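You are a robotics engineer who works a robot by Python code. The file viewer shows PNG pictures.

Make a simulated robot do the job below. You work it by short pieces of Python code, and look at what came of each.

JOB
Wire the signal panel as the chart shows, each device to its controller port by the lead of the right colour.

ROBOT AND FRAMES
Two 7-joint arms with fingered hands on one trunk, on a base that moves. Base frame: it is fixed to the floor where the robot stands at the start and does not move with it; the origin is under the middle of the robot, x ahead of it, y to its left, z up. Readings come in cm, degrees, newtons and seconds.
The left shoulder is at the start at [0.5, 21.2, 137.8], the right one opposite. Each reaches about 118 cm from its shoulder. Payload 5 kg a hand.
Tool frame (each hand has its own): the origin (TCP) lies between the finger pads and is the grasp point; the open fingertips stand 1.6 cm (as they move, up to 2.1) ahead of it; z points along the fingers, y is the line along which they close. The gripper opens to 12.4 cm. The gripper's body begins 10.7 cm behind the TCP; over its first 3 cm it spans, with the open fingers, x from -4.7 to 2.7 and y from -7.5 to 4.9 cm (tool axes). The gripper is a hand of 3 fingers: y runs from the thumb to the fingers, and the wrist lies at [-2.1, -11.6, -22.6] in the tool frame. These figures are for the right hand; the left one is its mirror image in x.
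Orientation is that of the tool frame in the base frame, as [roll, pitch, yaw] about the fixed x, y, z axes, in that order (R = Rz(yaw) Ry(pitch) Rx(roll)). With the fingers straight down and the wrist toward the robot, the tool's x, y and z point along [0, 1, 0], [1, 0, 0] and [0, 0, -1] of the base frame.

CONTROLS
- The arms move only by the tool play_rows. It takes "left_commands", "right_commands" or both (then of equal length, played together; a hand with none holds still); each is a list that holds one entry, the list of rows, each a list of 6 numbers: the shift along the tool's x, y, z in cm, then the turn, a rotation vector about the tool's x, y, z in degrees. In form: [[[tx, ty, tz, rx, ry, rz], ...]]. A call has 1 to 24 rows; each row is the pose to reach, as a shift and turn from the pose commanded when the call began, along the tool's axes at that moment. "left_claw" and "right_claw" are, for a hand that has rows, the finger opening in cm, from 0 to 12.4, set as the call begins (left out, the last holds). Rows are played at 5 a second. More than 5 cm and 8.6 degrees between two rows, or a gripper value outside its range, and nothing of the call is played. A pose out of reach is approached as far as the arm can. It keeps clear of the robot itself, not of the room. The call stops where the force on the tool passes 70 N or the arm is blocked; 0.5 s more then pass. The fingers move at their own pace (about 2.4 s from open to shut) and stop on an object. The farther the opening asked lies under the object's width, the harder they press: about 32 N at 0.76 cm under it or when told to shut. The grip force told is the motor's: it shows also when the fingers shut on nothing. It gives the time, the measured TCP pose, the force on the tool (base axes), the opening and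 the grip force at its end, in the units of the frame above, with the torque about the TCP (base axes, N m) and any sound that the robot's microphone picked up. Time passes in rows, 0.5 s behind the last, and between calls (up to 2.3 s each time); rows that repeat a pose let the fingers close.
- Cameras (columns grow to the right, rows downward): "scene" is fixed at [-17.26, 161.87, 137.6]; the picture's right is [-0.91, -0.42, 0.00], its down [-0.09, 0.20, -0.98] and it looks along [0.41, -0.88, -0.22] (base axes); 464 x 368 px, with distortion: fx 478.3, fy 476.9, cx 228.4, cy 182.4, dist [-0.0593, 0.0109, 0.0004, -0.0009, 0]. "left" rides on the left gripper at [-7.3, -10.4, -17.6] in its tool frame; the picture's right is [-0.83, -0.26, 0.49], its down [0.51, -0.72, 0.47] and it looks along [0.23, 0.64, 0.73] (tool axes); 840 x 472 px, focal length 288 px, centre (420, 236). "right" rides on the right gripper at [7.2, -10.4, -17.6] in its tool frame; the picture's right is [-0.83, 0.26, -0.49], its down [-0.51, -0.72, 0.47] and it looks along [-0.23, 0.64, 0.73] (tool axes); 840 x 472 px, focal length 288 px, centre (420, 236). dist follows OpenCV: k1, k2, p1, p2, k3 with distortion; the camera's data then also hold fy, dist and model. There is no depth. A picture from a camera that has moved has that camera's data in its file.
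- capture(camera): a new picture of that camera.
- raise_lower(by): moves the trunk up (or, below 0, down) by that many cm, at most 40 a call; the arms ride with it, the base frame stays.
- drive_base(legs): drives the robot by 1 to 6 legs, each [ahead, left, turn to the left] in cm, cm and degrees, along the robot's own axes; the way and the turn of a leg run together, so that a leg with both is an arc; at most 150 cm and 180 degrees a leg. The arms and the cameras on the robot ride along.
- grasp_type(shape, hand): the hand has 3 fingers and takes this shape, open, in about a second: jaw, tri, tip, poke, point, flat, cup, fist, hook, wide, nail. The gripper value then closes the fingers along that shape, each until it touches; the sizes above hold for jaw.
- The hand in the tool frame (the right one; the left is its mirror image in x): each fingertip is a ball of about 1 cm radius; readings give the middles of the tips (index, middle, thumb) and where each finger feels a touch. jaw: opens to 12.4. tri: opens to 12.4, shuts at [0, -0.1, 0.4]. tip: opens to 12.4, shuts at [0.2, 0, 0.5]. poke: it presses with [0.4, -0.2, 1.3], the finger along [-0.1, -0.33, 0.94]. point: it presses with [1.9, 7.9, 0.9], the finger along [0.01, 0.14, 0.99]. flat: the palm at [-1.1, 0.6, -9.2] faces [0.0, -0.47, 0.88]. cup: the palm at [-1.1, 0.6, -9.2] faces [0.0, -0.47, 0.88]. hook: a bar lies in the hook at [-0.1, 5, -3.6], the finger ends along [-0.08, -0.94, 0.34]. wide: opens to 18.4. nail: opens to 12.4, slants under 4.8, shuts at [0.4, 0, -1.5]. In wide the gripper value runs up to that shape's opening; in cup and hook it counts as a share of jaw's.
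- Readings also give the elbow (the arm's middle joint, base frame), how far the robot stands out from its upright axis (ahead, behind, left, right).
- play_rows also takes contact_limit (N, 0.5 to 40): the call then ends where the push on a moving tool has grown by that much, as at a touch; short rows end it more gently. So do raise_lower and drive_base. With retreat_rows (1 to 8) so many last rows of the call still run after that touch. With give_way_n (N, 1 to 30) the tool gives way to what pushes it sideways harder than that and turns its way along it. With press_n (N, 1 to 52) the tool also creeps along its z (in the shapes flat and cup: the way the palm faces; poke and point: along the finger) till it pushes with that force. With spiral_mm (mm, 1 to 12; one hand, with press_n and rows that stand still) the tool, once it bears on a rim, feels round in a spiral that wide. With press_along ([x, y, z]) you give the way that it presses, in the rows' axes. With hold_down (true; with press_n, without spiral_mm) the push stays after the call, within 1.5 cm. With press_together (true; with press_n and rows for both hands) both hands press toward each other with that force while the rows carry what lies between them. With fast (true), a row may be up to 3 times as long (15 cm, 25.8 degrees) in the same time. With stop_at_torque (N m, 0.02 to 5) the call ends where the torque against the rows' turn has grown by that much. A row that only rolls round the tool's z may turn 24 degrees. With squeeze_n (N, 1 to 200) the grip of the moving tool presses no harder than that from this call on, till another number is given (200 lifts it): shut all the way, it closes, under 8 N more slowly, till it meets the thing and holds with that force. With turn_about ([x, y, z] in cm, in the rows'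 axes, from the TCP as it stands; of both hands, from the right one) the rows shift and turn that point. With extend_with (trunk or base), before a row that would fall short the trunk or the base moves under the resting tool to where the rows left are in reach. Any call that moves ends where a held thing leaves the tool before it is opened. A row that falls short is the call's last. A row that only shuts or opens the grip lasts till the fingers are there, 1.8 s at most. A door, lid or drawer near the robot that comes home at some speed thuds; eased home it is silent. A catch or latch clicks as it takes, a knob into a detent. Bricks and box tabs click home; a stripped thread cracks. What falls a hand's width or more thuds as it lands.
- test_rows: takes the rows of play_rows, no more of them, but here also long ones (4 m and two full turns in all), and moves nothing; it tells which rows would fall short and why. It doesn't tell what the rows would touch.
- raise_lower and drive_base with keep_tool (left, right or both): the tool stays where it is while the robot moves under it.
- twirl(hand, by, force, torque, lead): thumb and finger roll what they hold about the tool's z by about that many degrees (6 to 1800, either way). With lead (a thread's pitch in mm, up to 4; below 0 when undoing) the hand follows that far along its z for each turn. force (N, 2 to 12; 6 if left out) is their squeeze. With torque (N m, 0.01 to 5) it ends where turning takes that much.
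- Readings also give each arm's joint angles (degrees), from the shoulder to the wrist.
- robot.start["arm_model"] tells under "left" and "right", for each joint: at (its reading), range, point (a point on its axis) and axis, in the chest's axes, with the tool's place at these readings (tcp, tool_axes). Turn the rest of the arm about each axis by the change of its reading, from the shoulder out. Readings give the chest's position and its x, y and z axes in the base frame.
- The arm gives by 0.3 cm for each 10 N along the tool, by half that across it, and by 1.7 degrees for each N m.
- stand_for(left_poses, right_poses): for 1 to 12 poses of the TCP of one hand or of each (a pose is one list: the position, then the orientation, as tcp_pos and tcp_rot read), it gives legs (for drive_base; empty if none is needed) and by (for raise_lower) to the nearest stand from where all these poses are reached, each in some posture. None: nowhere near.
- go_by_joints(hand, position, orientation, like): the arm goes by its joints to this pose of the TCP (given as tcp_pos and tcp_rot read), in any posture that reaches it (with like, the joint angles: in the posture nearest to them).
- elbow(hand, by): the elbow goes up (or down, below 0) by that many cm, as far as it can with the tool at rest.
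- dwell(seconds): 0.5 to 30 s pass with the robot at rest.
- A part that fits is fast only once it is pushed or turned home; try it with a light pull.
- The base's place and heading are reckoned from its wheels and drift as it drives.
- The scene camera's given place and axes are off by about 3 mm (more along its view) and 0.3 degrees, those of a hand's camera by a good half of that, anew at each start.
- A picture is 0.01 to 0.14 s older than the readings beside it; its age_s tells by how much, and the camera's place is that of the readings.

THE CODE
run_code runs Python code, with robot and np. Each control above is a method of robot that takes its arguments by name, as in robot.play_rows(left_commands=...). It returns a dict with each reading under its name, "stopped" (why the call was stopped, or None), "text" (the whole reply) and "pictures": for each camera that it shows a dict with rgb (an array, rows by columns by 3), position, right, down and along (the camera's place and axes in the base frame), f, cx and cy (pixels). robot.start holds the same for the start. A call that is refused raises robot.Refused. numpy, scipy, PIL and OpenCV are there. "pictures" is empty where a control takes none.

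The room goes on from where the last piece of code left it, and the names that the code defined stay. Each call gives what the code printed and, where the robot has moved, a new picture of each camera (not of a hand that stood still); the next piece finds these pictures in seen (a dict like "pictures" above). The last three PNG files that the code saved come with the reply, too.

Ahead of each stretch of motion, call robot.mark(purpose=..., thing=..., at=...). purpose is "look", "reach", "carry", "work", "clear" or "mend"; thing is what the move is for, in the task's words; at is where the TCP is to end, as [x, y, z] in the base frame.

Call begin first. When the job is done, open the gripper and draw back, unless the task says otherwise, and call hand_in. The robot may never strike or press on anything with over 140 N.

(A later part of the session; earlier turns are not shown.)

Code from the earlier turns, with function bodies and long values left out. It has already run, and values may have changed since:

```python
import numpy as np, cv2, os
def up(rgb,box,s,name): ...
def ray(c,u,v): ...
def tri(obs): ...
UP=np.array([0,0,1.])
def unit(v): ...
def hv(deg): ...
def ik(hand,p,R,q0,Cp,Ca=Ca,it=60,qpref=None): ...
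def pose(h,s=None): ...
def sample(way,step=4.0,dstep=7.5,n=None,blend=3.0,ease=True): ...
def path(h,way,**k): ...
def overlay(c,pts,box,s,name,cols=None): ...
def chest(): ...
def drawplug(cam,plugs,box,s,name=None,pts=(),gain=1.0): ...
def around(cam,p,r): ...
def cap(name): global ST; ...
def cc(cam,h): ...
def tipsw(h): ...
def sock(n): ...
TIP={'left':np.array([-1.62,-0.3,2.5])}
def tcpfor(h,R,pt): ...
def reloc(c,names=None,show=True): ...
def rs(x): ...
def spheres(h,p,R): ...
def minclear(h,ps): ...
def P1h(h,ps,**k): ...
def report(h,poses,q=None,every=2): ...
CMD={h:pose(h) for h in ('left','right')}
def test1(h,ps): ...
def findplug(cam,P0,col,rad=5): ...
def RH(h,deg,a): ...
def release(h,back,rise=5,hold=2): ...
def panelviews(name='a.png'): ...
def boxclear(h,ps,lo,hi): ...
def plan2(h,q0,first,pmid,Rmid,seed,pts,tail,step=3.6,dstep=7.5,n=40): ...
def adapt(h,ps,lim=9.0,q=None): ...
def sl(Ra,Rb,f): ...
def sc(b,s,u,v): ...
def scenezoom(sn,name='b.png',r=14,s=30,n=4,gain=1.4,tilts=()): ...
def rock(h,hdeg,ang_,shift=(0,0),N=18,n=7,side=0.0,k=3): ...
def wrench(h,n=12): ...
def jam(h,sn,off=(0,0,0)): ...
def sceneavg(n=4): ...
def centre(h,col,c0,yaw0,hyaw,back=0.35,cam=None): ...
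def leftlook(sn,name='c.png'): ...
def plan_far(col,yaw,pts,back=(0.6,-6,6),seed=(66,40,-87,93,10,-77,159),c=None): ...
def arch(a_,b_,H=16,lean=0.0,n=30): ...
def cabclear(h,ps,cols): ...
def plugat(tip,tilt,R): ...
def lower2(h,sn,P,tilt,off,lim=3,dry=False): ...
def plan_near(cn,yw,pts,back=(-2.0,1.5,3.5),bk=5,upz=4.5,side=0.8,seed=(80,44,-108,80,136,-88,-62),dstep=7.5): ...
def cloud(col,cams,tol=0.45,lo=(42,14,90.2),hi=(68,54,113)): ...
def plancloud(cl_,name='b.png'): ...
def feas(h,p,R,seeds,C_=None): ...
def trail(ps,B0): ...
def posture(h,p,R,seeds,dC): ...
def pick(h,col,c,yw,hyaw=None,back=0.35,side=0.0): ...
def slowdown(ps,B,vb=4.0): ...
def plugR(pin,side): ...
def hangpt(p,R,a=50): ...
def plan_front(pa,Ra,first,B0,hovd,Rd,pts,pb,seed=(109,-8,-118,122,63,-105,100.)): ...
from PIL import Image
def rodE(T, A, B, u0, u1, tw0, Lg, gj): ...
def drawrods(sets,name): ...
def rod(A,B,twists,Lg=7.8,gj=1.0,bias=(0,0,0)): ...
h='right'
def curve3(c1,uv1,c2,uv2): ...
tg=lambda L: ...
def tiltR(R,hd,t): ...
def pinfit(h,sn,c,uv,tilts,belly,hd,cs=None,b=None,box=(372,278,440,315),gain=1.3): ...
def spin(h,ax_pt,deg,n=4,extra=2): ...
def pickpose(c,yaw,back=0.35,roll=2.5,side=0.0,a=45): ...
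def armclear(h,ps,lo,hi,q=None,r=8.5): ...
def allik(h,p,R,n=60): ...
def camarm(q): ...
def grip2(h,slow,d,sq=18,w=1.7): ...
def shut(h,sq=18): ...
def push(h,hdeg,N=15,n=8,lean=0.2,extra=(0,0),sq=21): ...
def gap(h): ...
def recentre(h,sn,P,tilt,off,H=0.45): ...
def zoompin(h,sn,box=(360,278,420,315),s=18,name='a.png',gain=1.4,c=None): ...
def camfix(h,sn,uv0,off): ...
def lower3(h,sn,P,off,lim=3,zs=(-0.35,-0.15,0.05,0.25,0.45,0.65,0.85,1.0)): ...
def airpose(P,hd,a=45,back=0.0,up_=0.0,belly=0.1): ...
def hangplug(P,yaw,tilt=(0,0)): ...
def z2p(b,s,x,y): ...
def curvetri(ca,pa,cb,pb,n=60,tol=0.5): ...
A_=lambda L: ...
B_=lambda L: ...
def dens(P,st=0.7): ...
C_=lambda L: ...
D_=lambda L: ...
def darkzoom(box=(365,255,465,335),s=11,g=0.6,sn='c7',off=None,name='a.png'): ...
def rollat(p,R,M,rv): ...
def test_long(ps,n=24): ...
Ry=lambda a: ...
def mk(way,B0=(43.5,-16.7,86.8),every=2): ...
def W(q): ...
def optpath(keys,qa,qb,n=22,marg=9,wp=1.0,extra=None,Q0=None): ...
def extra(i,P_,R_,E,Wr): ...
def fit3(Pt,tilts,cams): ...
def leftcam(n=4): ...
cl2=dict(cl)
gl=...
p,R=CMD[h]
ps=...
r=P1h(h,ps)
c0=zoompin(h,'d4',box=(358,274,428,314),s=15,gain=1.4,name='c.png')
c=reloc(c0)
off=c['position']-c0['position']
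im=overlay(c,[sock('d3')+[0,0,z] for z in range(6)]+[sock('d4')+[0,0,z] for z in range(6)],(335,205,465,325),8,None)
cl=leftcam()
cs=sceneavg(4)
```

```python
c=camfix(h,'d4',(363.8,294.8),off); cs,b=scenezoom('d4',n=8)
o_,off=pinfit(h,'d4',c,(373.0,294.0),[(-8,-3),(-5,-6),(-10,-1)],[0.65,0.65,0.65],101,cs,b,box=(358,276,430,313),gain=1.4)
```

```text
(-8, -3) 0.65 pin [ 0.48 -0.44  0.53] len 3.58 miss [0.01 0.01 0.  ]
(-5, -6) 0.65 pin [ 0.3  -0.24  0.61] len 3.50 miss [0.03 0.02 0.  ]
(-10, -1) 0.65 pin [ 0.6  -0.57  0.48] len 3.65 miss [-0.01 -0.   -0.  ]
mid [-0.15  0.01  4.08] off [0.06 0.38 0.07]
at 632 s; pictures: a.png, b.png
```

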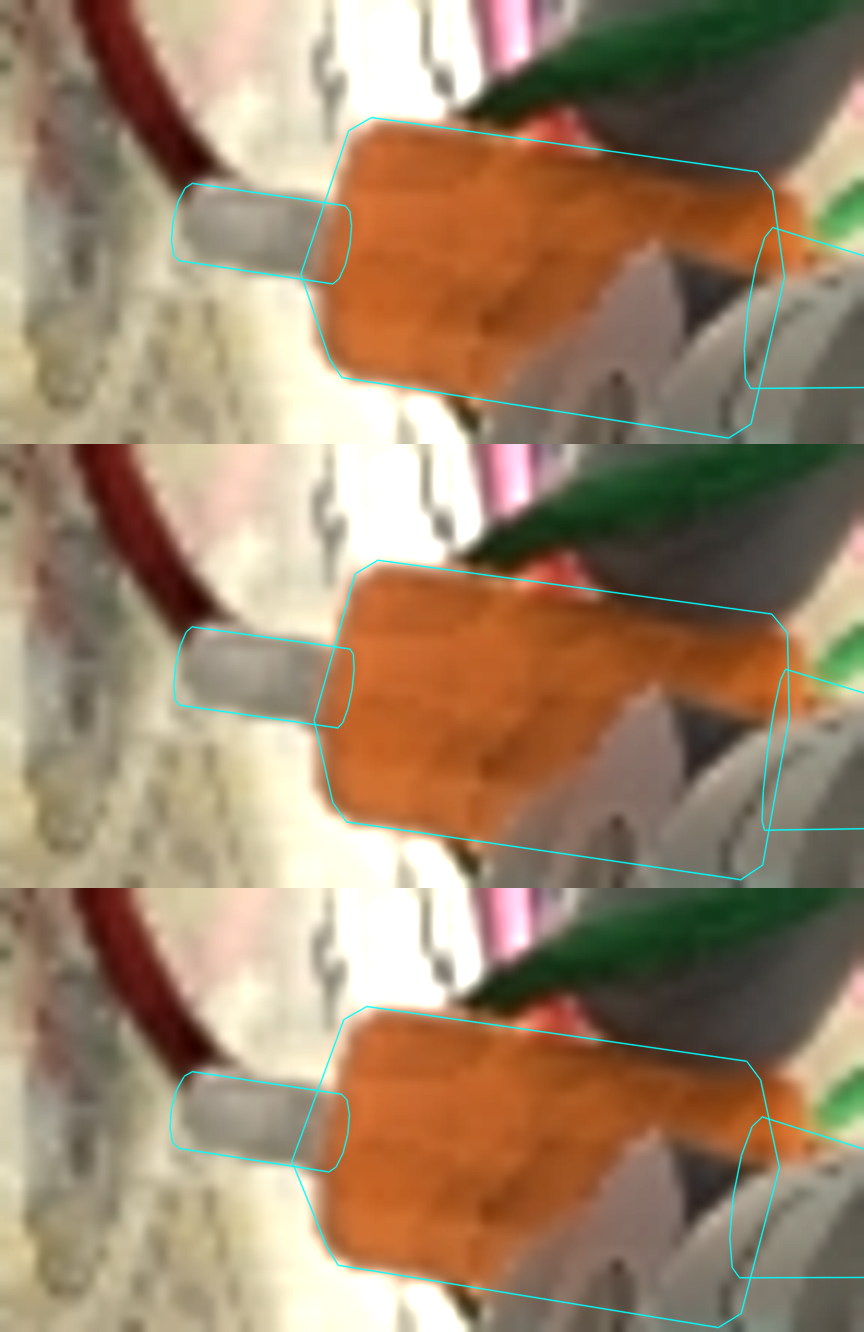

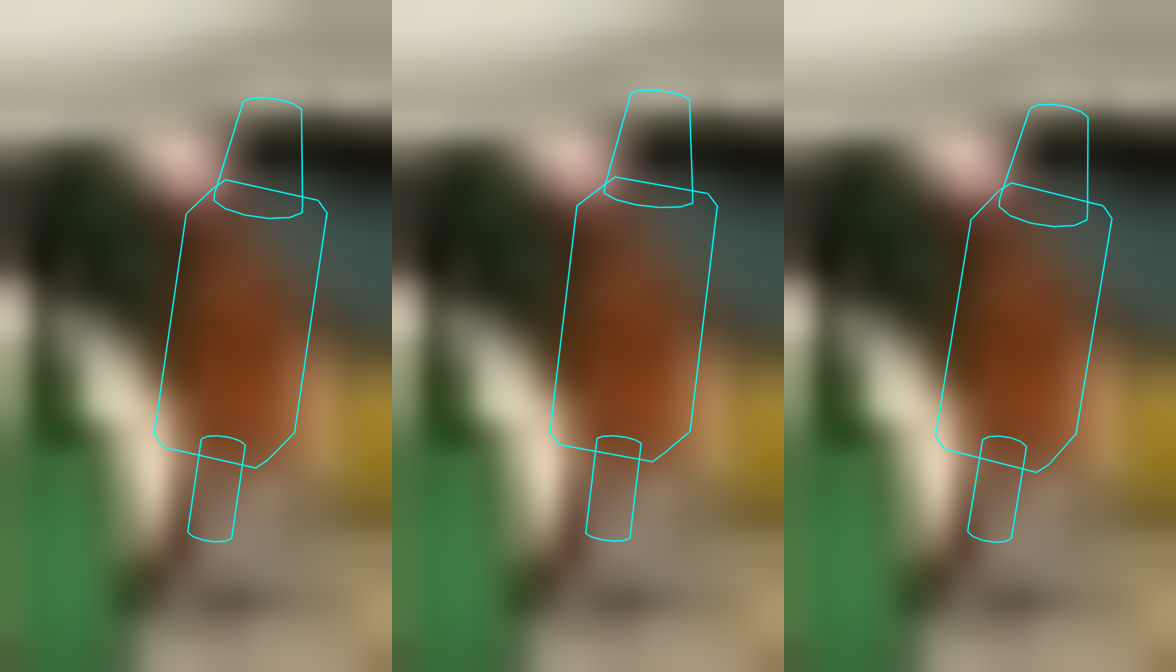

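```python
r=lower2(h,'d4',np.array([0.27,-0.2,0.62]),(0,-2.5),off,lim=3.5); print(gap(h))
c0=zoompin(h,'d4',box=(358,274,428,314),s=15,gain=1.4); jam(h,'d4',off)
```

```text
[ 2.65 -0.45  2.74] every row is in reach {'chart': (22.3, 11, 6), 'wall': (39.8, 11, 0), 'panel': (0.7, 0, 7), 'table': (4.7, 0, 7)}
right err [ 0.17 -0.07  0.78] 0.3
t 633.7 stopped: stopped in row 7 (right hand): the force on the tool changed by as much as was asked; the commanded pose now lies on the row's line, as far along as the tool got
right p [47.36, 39.22, 93.45] rot [160.9, 54.5, 85.7] F [-0.7, -1.1, 1.4] w 0.76 g 14.3 q [14.0, 4.0, -51.0, 112.1, -62.2, -94.7, 7.3] elb [4.94, 20.05, 91.06]
  | right_touch: [[0.21, 0.7, 0.49], -, [-0.13, -0.67, 0.41]]
  | right joints allow a turn about the tool's z of: [100.0, -90.0]
  | stops so far: 1
  | stopped in row 7 (right hand): the force on the tool changed by as much as was asked; the commanded pose now lies on the row's line, as far along as the tool got
depth 0.22263064243026065
0.9082468946085029
F [-0.7 -1.1  1.4] T [-1.  3.  1.] top pressed toward (N cm): [-0.8  4. ]
at 634 s; pictures: scene, right, a.png
```

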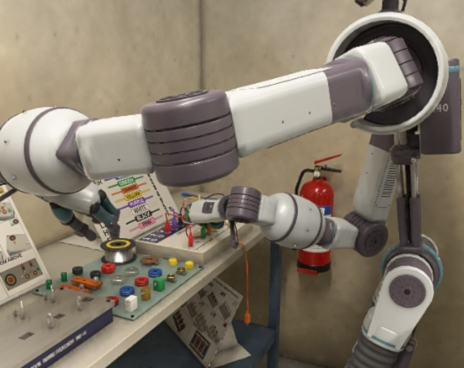

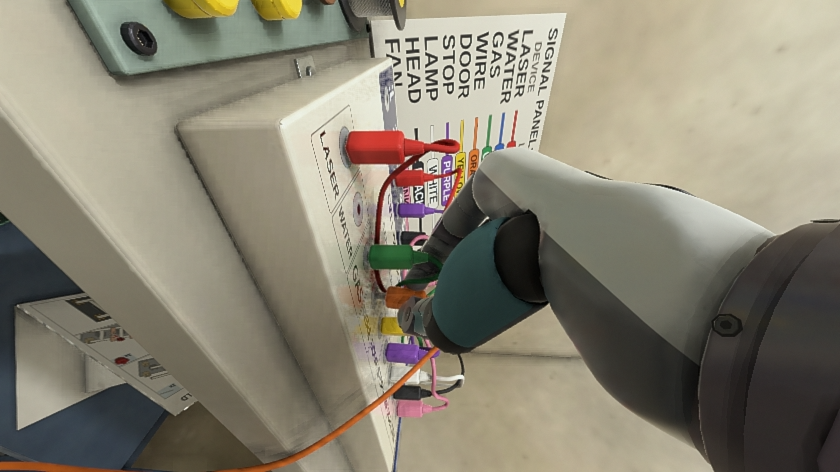

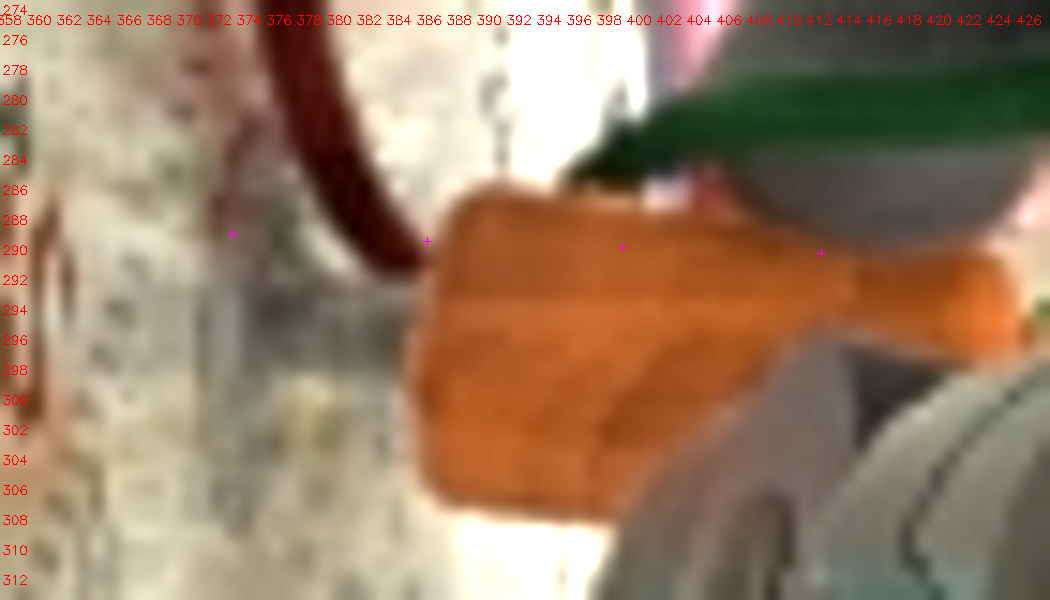

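```python
r=push(h,101,N=18,lean=0.06,n=10,extra=(-0.05,0),sq=22); print(gap(h),pose(h)[0]+pose(h)[1]@TIP[h]+off-sock('d4'))
c0=zoompin(h,'d4',box=(362,274,432,314),s=15,gain=1.4); jam(h,'d4',off)
```

```text
right err [-0.19  0.13 -0.81] 0.48
t 636.8 stopped: None
right p [47.13, 39.29, 92.64] rot [159.8, 54.4, 85.0] F [2.8, 3.0, 16.0] w 0.56 g 22.2 q [13.6, 4.1, -51.1, 111.2, -62.7, -93.9, 8.6] elb [4.49, 19.99, 90.77]
  | left_mean force: [0.13, -0.2, -0.06]
  | right_mean force: [1.86, 2.39, 13.26]
  | right_touch: [[0.11, 0.92, 0.49], -, [-0.31, -0.51, 0.23]]
  | right joints allow a turn about the tool's z of: [100.0, -100.0]
  | stops so far: 1
no snap [[0.24, 1.47, 0.65], [-1.17, -0.22, -7.14], [-0.43, -1.16, 0.38]]
0.7273980274246732 [-0.03 -0.01 -1.03]
F [ 2.8  3.  16. ] T [  1. -13.   1.] top pressed toward (N cm): [-3.   3.5]
at 637 s; pictures: scene, right, a.png
```

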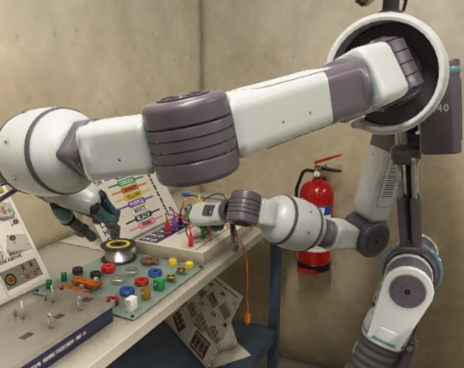

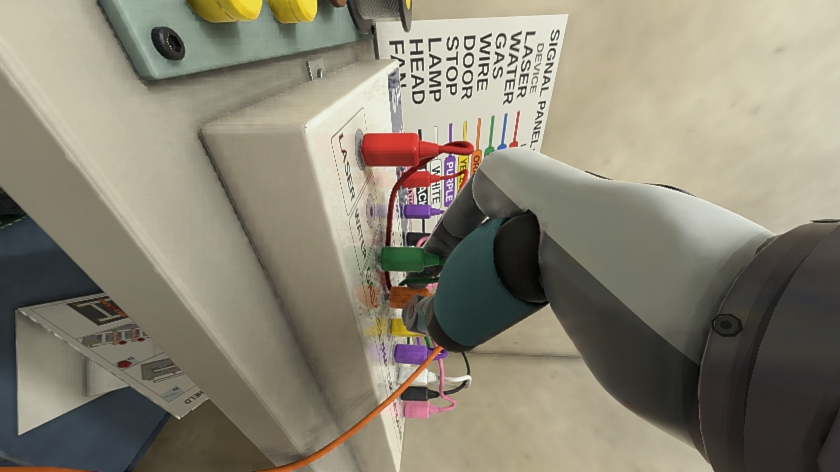

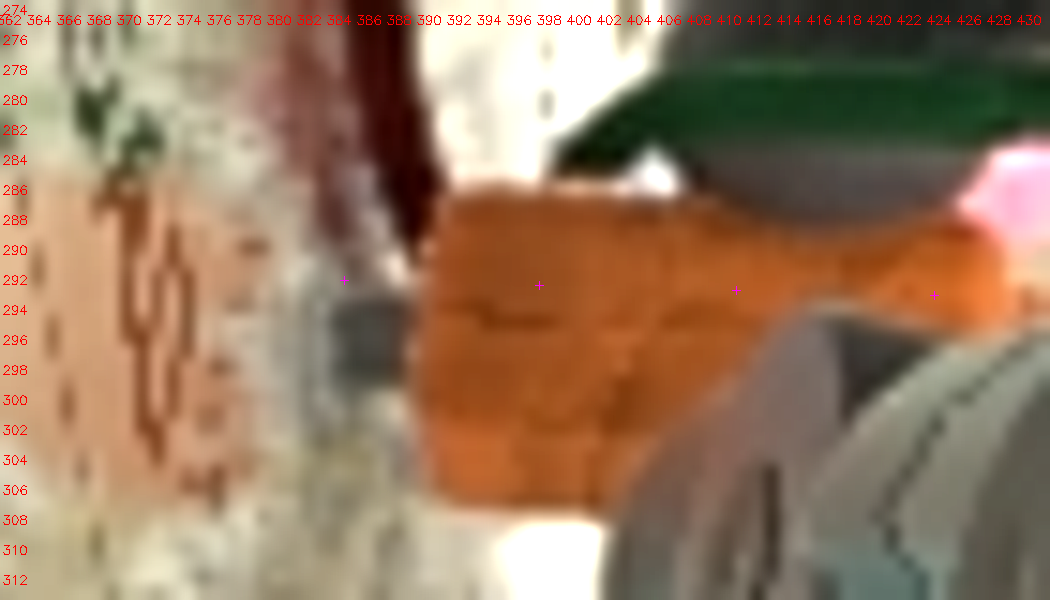

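```python
r=push(h,101,N=22,lean=0.0,n=7,extra=(0.03,0.0),sq=24); print(gap(h),pose(h)[0]+pose(h)[1]@TIP[h]+off-sock('d4'))
c0=zoompin(h,'d4',box=(366,274,436,314),s=15,gain=1.4); jam(h,'d4',off)
```

```text
right err [ 0.14  0.19 -0.61] 0.27
t 638.4 stopped: None
right p [47.3, 39.48, 92.03] rot [159.6, 54.6, 84.7] F [0.8, 5.3, 20.2] w 0.4 g 24.0 q [13.4, 4.0, -51.2, 110.2, -63.0, -93.5, 9.7] elb [4.45, 20.11, 90.91]
  | left_mean force: [-0.21, -0.01, -0.17]
  | right_mean force: [1.21, 4.65, 17.15]
  | right_touch: [[0.06, 0.99, 0.57], -, [-0.47, -0.33, 0.34]]
  | right joints allow a turn about the tool's z of: [100.0, -100.0]
  | heard: snap
  | stops so far: 1
SNAP [[0.21, 1.48, 0.55], [-1.17, -0.22, -7.14], [-0.77, -0.94, 0.11]]
0.6477159968546475 [ 0.15  0.16 -1.63]
F [ 0.8  5.3 20.2] T [  3. -20.  -5.] top pressed toward (N cm): [11.7  8.9]
at 639 s; pictures: scene, right, a.png
```

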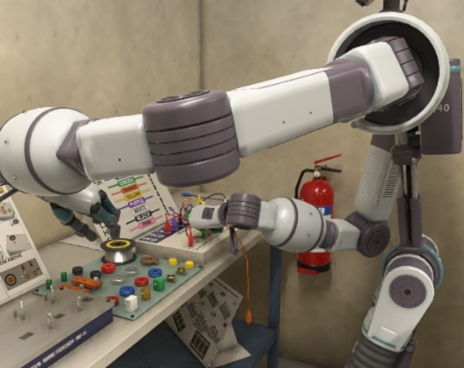

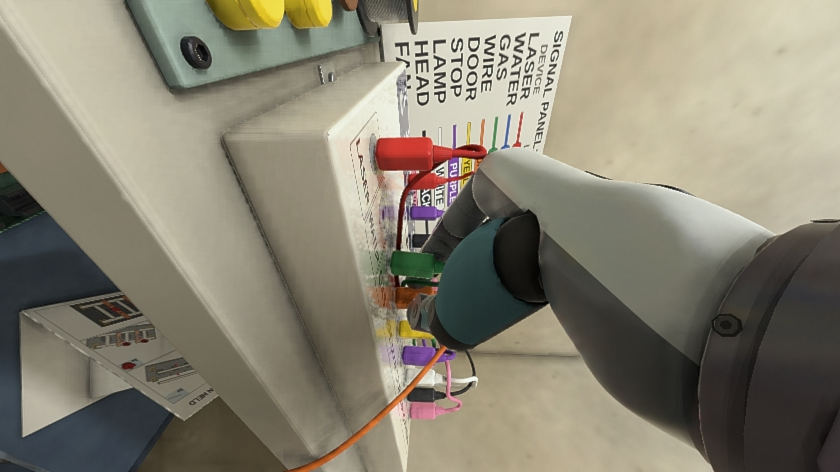

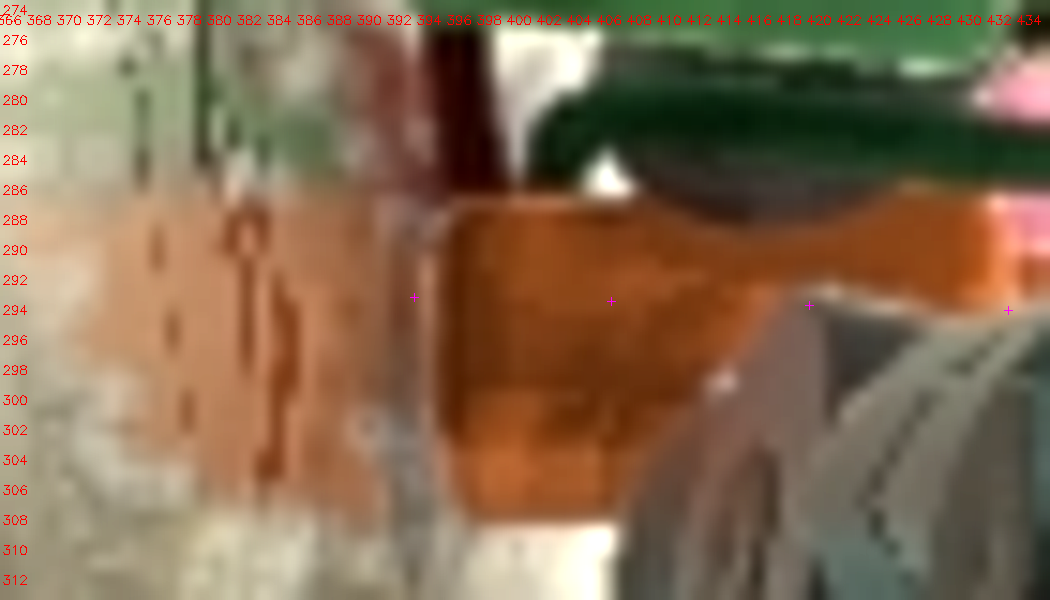

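```python
cs=sceneavg(8); cr=cc(cap(h)[0],h); cr['position']=cr['position']+off
us=findplug(cs,np.array([37,35,62.]),'orange',rad=8); print(us); o,d=ray(cs,*us)
for x in (36,36.8,37.6): print(o+d*(x-o[0])/d[0])
o_=curvetri(cr,[(400,383),(360,422),(320,455),(295,468)],cs,[(240,226),(243,235),(245,245),(246.5,260),(247.5,290)],tol=0.5)
b=(int(us[0])-10,int(us[1])-10,int(us[0])+10,int(us[1])+10)
Image.fromarray(np.clip(overlay(cs,[],b,25,None)*1.4,0,255).astype(np.uint8)).save('a.png'); up(cs['rgb'],(215,205,275,330),7,'b.png')
im=np.asarray(cs['rgb']).astype(int); print([int(im[int(us[1])+1,uu,0]) for uu in range(int(us[0])-5,int(us[0])+7)])
TIP[h]=np.array([2.28,-0.55,2.15]); C,A=chest()
for sn in ('c2','c1'):
  for hd in (90,105,120):
    Rc=tiltR(RH(h,hd,42),hd,15); pf=tcpfor(h,Rc,sock(sn)-[0,0,1.05]); q,ok=ik(h,pf,Rc,np.array([22,0,-45,95,-55,-88,10.]),C,A); _,_,E,Wr=W(q); S,rr=spheres(h,pf,Rc)
    print(sn,hd,ok,np.round(q),'E',np.round(E),'W',np.round(Wr),'cam',np.round(S[23]),minclear(h,[(pf,Rc)]),armclear(h,[(pf,Rc)],(42.4,17.4,84),(65.1,53,90),q),armclear(h,[(pf,Rc)],(46.5,37,90),(49,51.3,96),q),boxclear(h,[(pf,Rc)],(46.5,49,90),(49,51.3,96)))
```

```text
(np.float64(247.3158630952381), np.float64(309.71375))
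[36.   35.75 65.55]
[36.8  33.85 64.46]
[37.6  31.95 63.38]
[400 383] []
[360 422] [([50.3, 8.2, 81.7], np.float64(0.02))]
[320 455] [([40.9, 26.6, 83.5], np.float64(0.01))]
[295 468] [([39.0, 30.7, 83.4], np.float64(0.01))]
[60, 62, 63, 69, 85, 106, 104, 80, 68, 65, 64, 64]
c2 90 True [ 26. -10. -44.  87. -61. -93.  21.] E [14. 31. 95.] W [ 44.  62. 105.] cam [48. 65. 96.] {'chart': (10.8, 11, 0), 'wall': (26.9, 11, 0), 'panel': (-0.0, 0, 0), 'table': (3.9, 0, 0)} [5.5] [3.8] [3.6]
c2 105 True [ 23.  -3. -46.  97. -53. -83.  15.] E [12. 26. 93.] W [ 41.  57. 105.] cam [43. 61. 96.] {'chart': (11.0, 6, 0), 'wall': (27.5, 11, 0), 'panel': (-0.0, 0, 0), 'table': (3.9, 0, 0)} [6.8] [5.3] [1.9]
c2 120 True [ 22.   4. -47. 104. -43. -72.   8.] E [11. 20. 93.] W [ 39.  52. 105.] cam [40. 56. 96.] {'chart': (11.2, 6, 0), 'wall': (28.3, 11, 0), 'panel': (-0.0, 0, 0), 'table': (3.9, 0, 0)} [7.7] [6.4] [0.6]
c1 90 True [ 27. -13. -45.  83. -63. -93.  23.] E [15. 34. 96.] W [ 44.  66. 105.] cam [48. 69. 96.] {'chart': (10.8, 11, 0), 'wall': (26.9, 11, 0), 'panel': (-0.0, 0, 0), 'table': (3.9, 0, 0)} [6.1] [5.1] [5.2]
c1 105 True [ 24.  -6. -48.  93. -55. -84.  16.] E [13. 29. 94.] W [ 41.  61. 105.] cam [43. 65. 96.] {'chart': (11.0, 6, 0), 'wall': (27.5, 11, 0), 'panel': (-0.0, 0, 0), 'table': (3.9, 0, 0)} [6.8] [5.6] [3.3]
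c1 120 True [ 23.   1. -49. 101. -45. -73.   9.] E [12. 23. 93.] W [ 39.  56. 105.] cam [40. 60. 96.] {'chart': (11.2, 6, 0), 'wall': (28.3, 11, 0), 'panel': (-0.0, 0, 0), 'table': (3.9, 0, 0)} [7.7] [6.4] [1.4]
at 639 s; pictures: a.png, b.png
```

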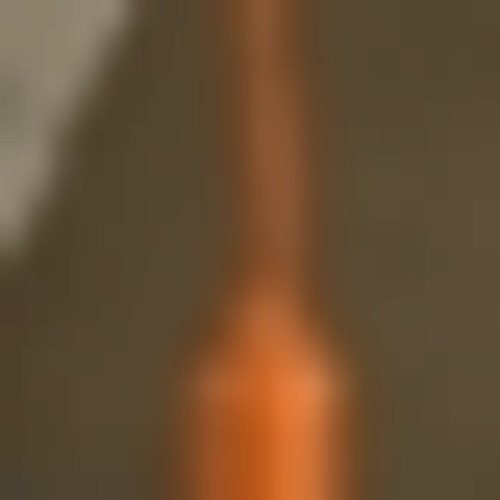

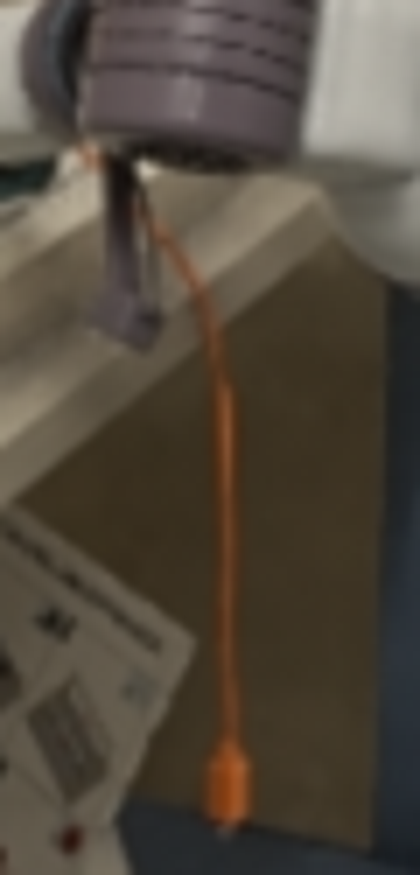

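```python
o,d=ray(cs,247.2,317.3); PP=o+d*(37.0-o[0])/d[0]; print(PP)
p,R=pose(h); pg,Rg=airpose(PP,158,43,4.0,0.8)
p1=p+[-0.5,0.6,5.0]
way=[(np.array([40.5,42,97.5]),sl(R,Rg,0.3)),(np.array([32.5,41.5,90.]),sl(R,Rg,0.6)),(np.array([31,37.5,74.]),sl(R,Rg,0.9)),(pg,Rg)]
psa=sample([(p,R),(p1,R)],step=1.7,ease=False); ps2=sample([(p1,R)]+way,step=3.8,dstep=7.5,blend=3); allp=psa+ps2; print(len(allp))
tr=report(h,allp,every=2); print(test1(h,allp),min(armclear(h,allp,(38.85,-20,82),(93,150,86.2))),minclear(h,[airpose(PP,158,43)]))
```

```text
[37.   33.4  61.51]
17
0 ok [47. 40. 94.] [ 14.   4. -51. 112. -63. -95.   8.] dq 2 E [ 5. 20. 91.] W [ 30.  54. 105.]
2 ok [47. 40. 97.] [ 15.   2. -51. 115. -63. -97.   4.] dq 2 E [ 6. 21. 91.] W [ 29.  54. 109.]
4 ok [43. 41. 97.] [ 12.   6. -55. 123. -58. -94.  -2.] dq 5 E [ 3. 18. 91.] W [ 24.  52. 110.]
6 ok [37. 42. 95.] [  7.  14. -59. 130. -52. -88.  -4.] dq 5 E [-2. 12. 91.] W [ 17.  48. 108.]
8 ok [33. 41. 89.] [  3.  24. -62. 132. -48. -79.  -0.] dq 5 E [-5.  5. 93.] W [ 12.  44. 104.]
10 ok [32. 40. 82.] [  2.  31. -63. 128. -44. -68.   5.] dq 6 E [-5. -1. 96.] W [12. 39. 98.]
12 ok [31. 38. 75.] [  3.  37. -64. 122. -43. -56.  10.] dq 6 E [-5. -5. 98.] W [12. 35. 92.]
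14 ok [32. 36. 68.] [  4.  38. -65. 113. -44. -46.  15.] dq 5 E [-4. -6. 98.] W [13. 32. 85.]
16 ok [33. 35. 63.] [  5.  38. -64. 105. -47. -38.  19.] dq 3 E [-4. -6. 98.] W [15. 30. 80.]
{'chart': (22.8, 11, 0), 'wall': (39.9, 11, 0), 'panel': (1.7, 0, 0), 'table': (3.9, 11, 10)}
every row is in reach 13.7 {'chart': (39.8, 11, 0), 'wall': (53.9, 6, 0), 'panel': (14.5, 18, 0), 'table': (10.9, 18, 0)}
at 639 s; pictures: scene
```

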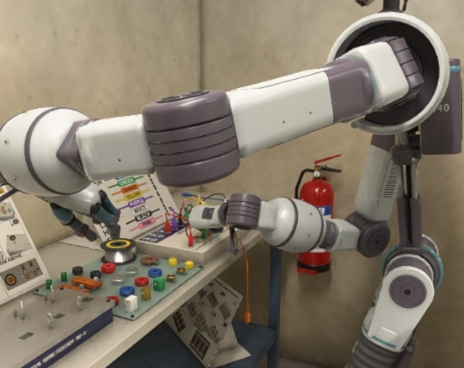

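```python
robot.mark(purpose='clear',thing='orange lead plug in WIRE socket',at=[47.0,40.0,99.0])
hold,_=release(h,101,hold=2); p,R=pose(h); p1=p+[-0.3,0.4,7.0]
psa=hold+[(p+[0,0,0.4],R)]+sample([(p+[0,0,0.4],R),(p1,R)],step=1.8,ease=False)
way=[(np.array([40.5,42,99.5]),sl(R,Rg,0.3)),(np.array([32.5,41.5,90.]),sl(R,Rg,0.6)),(np.array([31,37.5,74.]),sl(R,Rg,0.9)),(pg,Rg)]
ps2=sample([(p1,R)]+way,step=3.8,dstep=7.5,blend=3)
r=P1h(h,psa,rc=2.0); c_=cc(cap(h)[0],h); Image.fromarray(np.clip(overlay(c_,[],(240,130,460,420),3.5,None)*1.2,0,255).astype(np.uint8)).save('c.png')
if not r['stopped'] and np.linalg.norm(r[h+'_wrist_force'])<2.5:
    robot.mark(purpose='reach',thing='loose plug of the orange lead',at=[float(x) for x in airpose(PP,158,43)[0]])
    r=P1h(h,ps2,rc=3.4)
    cr=cc(cap(h)[0],h); br=around(cr,PP,45); Image.fromarray(np.clip(overlay(cr,[PP],br,9,None)*1.3,0,255).astype(np.uint8)).save('a.png')
    cs=sceneavg(4); bs=around(cs,PP,22); drawplug(cs,[hangplug(PP,74)],bs,16,'b.png',pts=tipsw(h),gain=1.3); print(br,bs)
```

```text
right err [ 0.05 -0.15  0.15] 0.76
t 641.3 stopped: None
right p [47.05, 39.73, 99.18] rot [160.9, 54.6, 85.7] F [0.1, -0.2, 0.6] w 1.94 g 0.0 q [16.2, 1.4, -50.5, 116.6, -62.9, -97.8, 0.1] elb [6.56, 22.15, 90.97]
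  | right joints allow a turn about the tool's z of: [100.0, -80.0]
  | stops so far: 1
right err [-0.49 -0.14  0.47] 0.73
t 645.3 stopped: None
right p [32.57, 35.01, 63.43] rot [-179.8, 46.3, 158.0] F [-0.8, 0.5, -0.3] w 2.98 g 0.1 q [3.3, 37.7, -63.2, 106.1, -45.3, -38.0, 17.5] elb [-4.63, -5.91, 98.26]
  | right joints allow a turn about the tool's z of: [40.0, -210.0]
  | stops so far: 1
(364, 272, 454, 362) (225, 295, 269, 339)
at 645 s; pictures: scene, right, c.png, a.png, b.png
```

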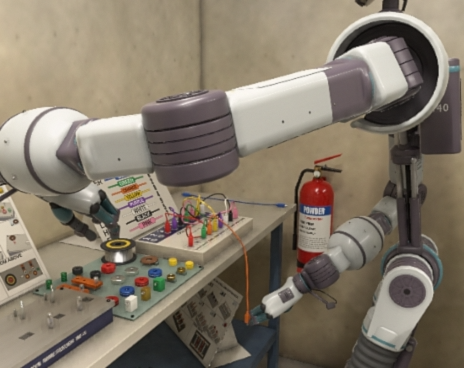

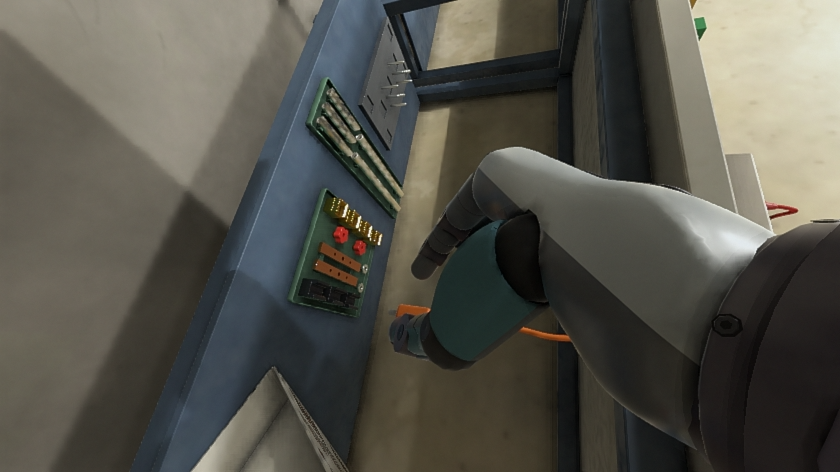

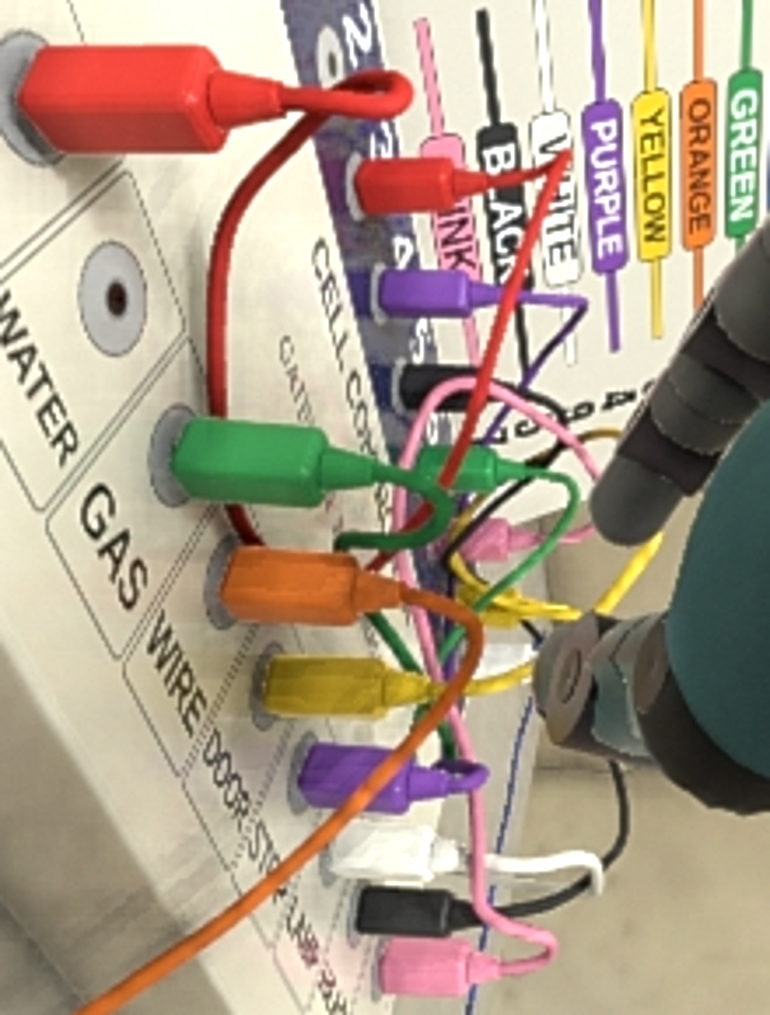

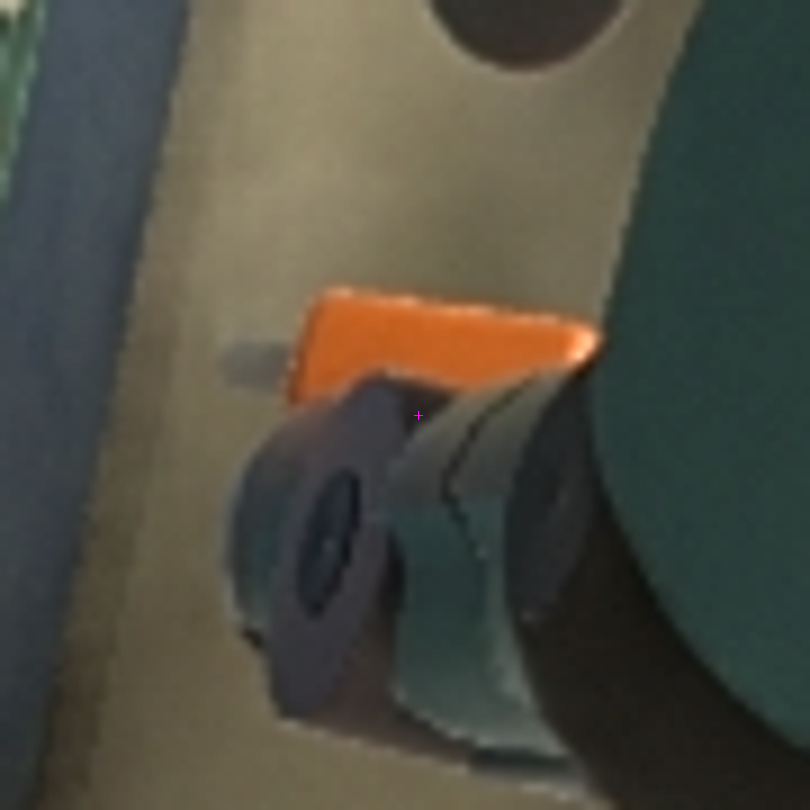

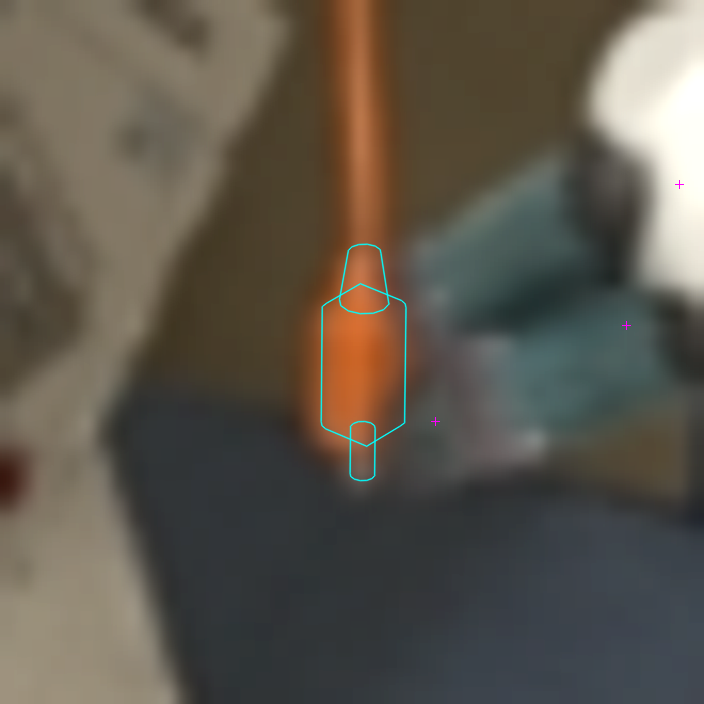

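```python
uvp=z2p(br,9,222,363); cr2=dict(cr); cr2['position']=cr['position']+[0,0,2.4]
P,e=tri([(cr2,*uvp),(cs,*z2p(bs,16,357,370))]); print(P,e)
ims=[drawplug(cr,[hangplug(P,y)],(380,292,440,324),14,None,gain=1.4) for y in (55,74,90)]
Image.fromarray(np.vstack(ims)).save('a.png')
A_=[]
for i in range(4): a=cc(cap(h)[0],h); A_.append(drawplug(a,[hangplug(P,74)],(380,292,440,324),5,None,gain=1.4))
Image.fromarray(np.hstack(A_)).save('b.png')
```

```text
[37.04 33.67 61.64] [0.11, 0.11]
at 645 s; pictures: a.png, b.png
```

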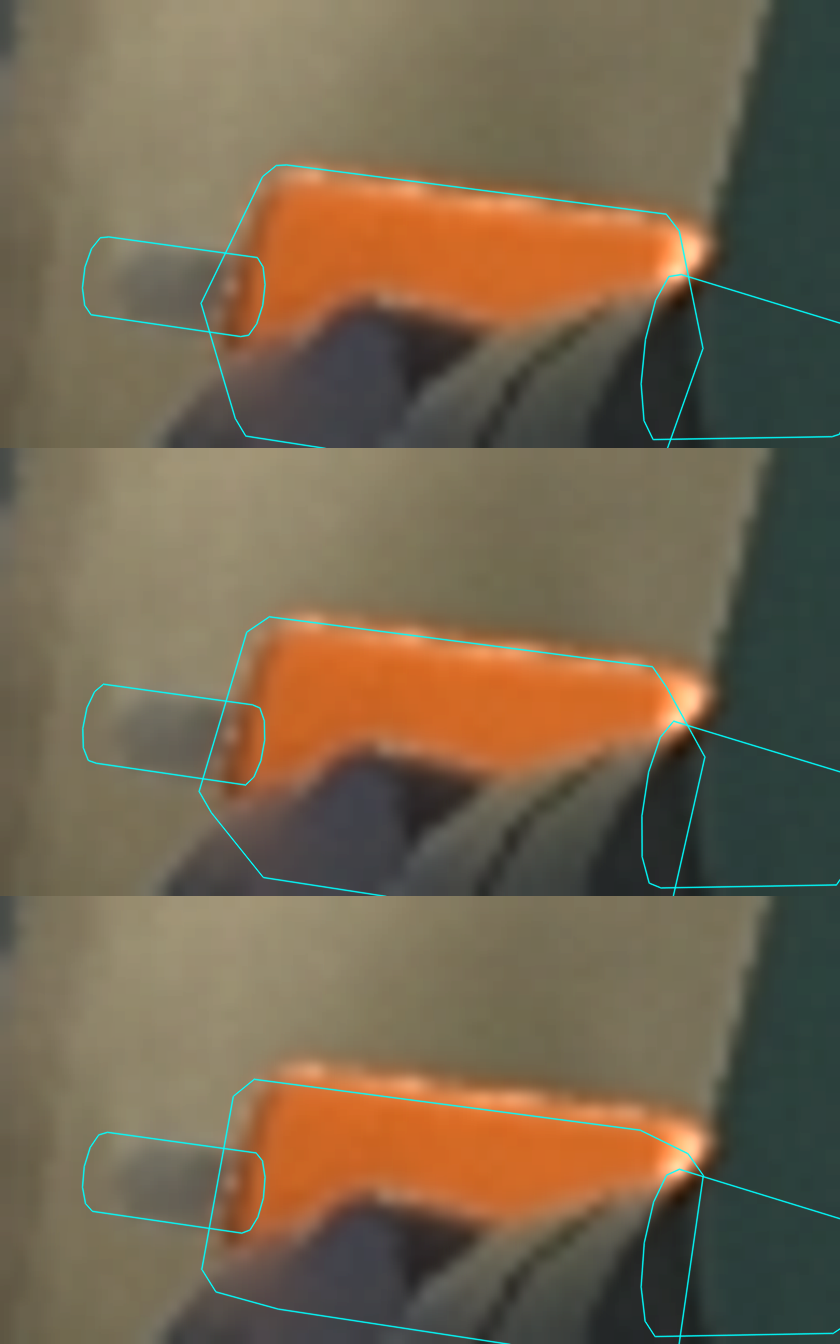

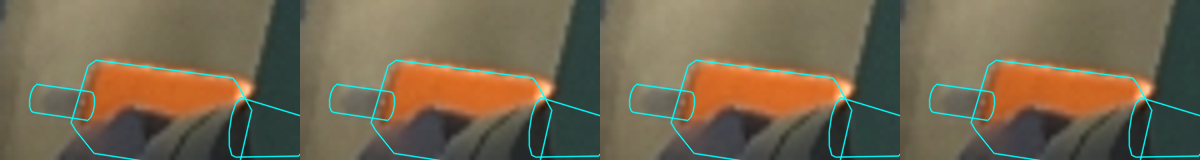

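```python
PP=np.array([37.02,33.68,61.83]); pg,Rg=airpose(PP,159,43,0,0.15,belly=0.1)
ps=path(h,[(pg+1.2*hv(159),Rg),(pg,Rg)],step=1.4)+[(pg,Rg)]; print(len(ps))
r=P1h(h,ps,rc=2.6)
cr=cc(cap(h)[0],h); cs=sceneavg(4)
drawplug(cr,[hangplug(PP,70)],(365,265,445,325),12,'a.png',gain=1.5,pts=tipsw(h))
drawplug(cs,[hangplug(PP,70)],around(cs,PP,20),18,'b.png',pts=tipsw(h),gain=1.3); t=np.array(tipsw(h)); print((t[0]+t[2])/2-PP)
```

```text
6
right err [-0.05  0.18 -0.04] 0.1
t 646.9 stopped: None
right p [36.74, 34.11, 62.59] rot [179.9, 47.0, 159.0] F [0.1, -0.4, 0.3] w 2.75 g 0.0 q [7.4, 37.7, -63.2, 102.8, -43.4, -34.6, 17.7] elb [-1.73, -6.15, 97.98]
  | right joints allow a turn about the tool's z of: [60.0, -210.0]
  | stops so far: 1
[-0.09  0.24  0.41]
at 647 s; pictures: scene, right, a.png, b.png
```

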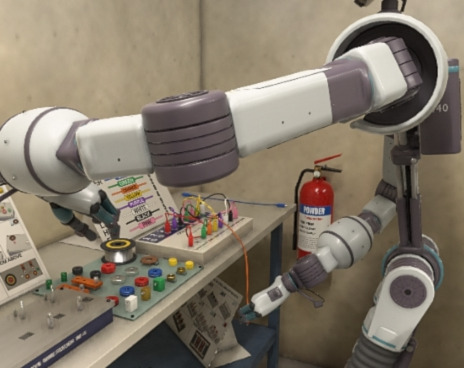

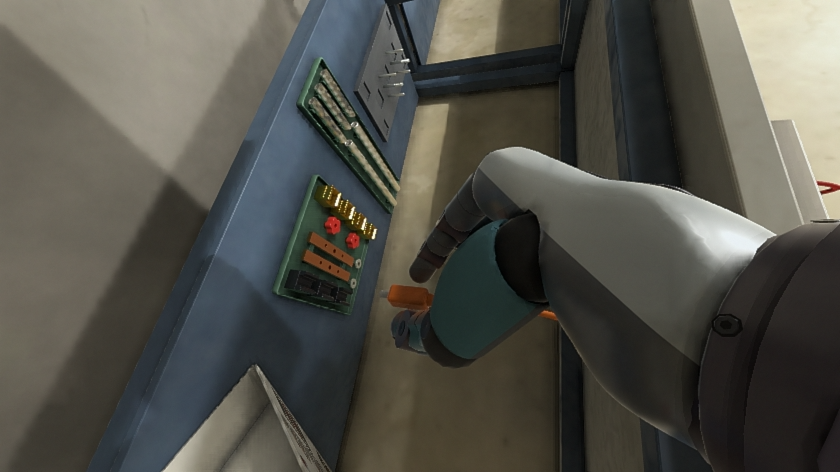

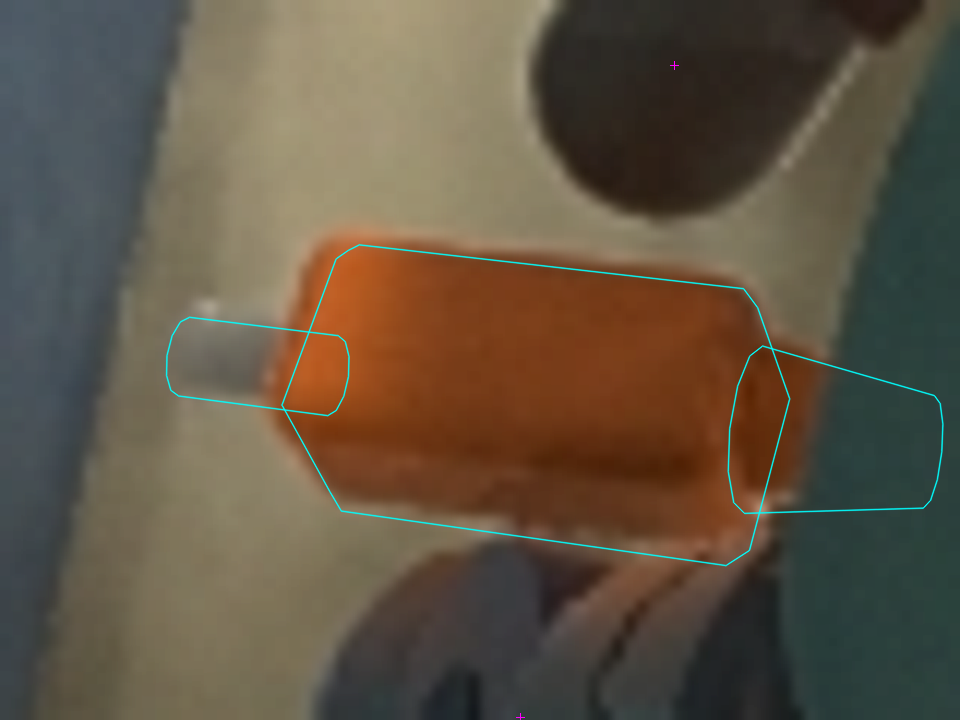

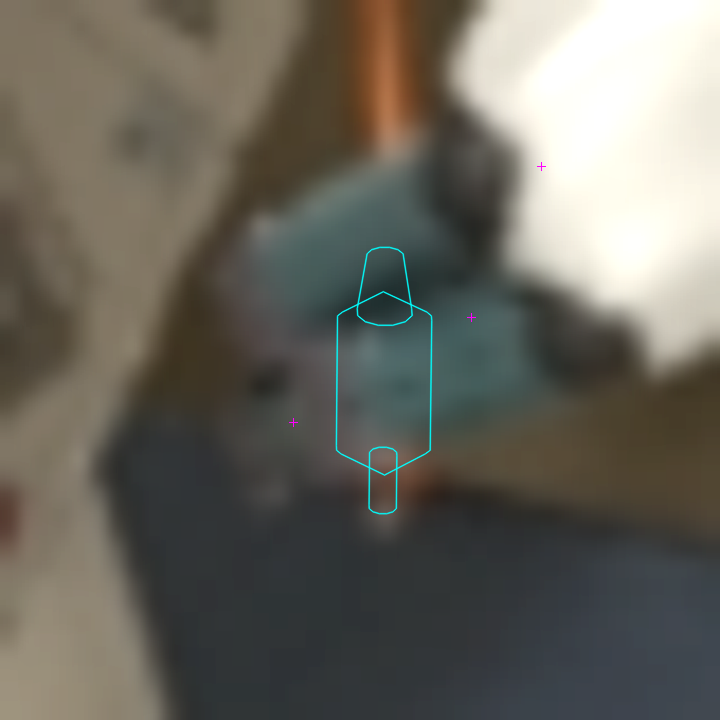

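```python
p,R=CMD[h]; p=p+[0.03,0.0,-0.1]
r=P1h(h,[(p,R)]*4,rc=0,squeeze_n=12,quiet=True)
r=P1h(h,[(p,R)]*2,squeeze_n=20); print(gap(h),r[h+'_fingertips'])
cr=cc(cap(h)[0],h); t=np.array(tipsw(h)); m=(t[0]+t[2])/2; print(t[[0,2]])
ims=[]
for tl_ in (8,12):
    ax=unit(UP+np.tan(np.radians(tl_))*hv(69)); cc_=m-0.1*hv(159)-0.4*ax
    ims.append(drawplug(cr,[hangplug(cc_,70,np.degrees(np.arctan(ax[:2]/ax[2])))],(365,275,445,318),12,None,gain=1.5))
Image.fromarray(np.vstack(ims)).save('a.png')
```

```text
right err [-0.08  0.07 -0.03] 0.12
t 649.1 stopped: None
right p [36.74, 34.0, 62.5] rot [179.9, 46.9, 158.9] F [-1.0, 0.0, 0.8] w 0.99 g 20.2 q [7.4, 37.6, -63.2, 102.7, -43.4, -34.5, 17.8] elb [-1.46, -5.91, 98.08]
  | left_mean force: [0.3, -0.07, 0.21]
  | right_mean force: [-0.09, 0.26, -0.23]
  | right_touch: [[0.52, 0.63, 0.54], -, [0.15, -0.82, 0.3]]
  | right joints allow a turn about the tool's z of: [60.0, -210.0]
  | stops so far: 1
0.739525506360545 [[0.74, 1.16, 0.55], [-1.28, -0.38, -7.01], [-0.06, -1.45, 0.32]]
[[37.06 35.12 61.59]
 [36.48 32.55 62.32]]
at 649 s; pictures: scene, right, a.png
```

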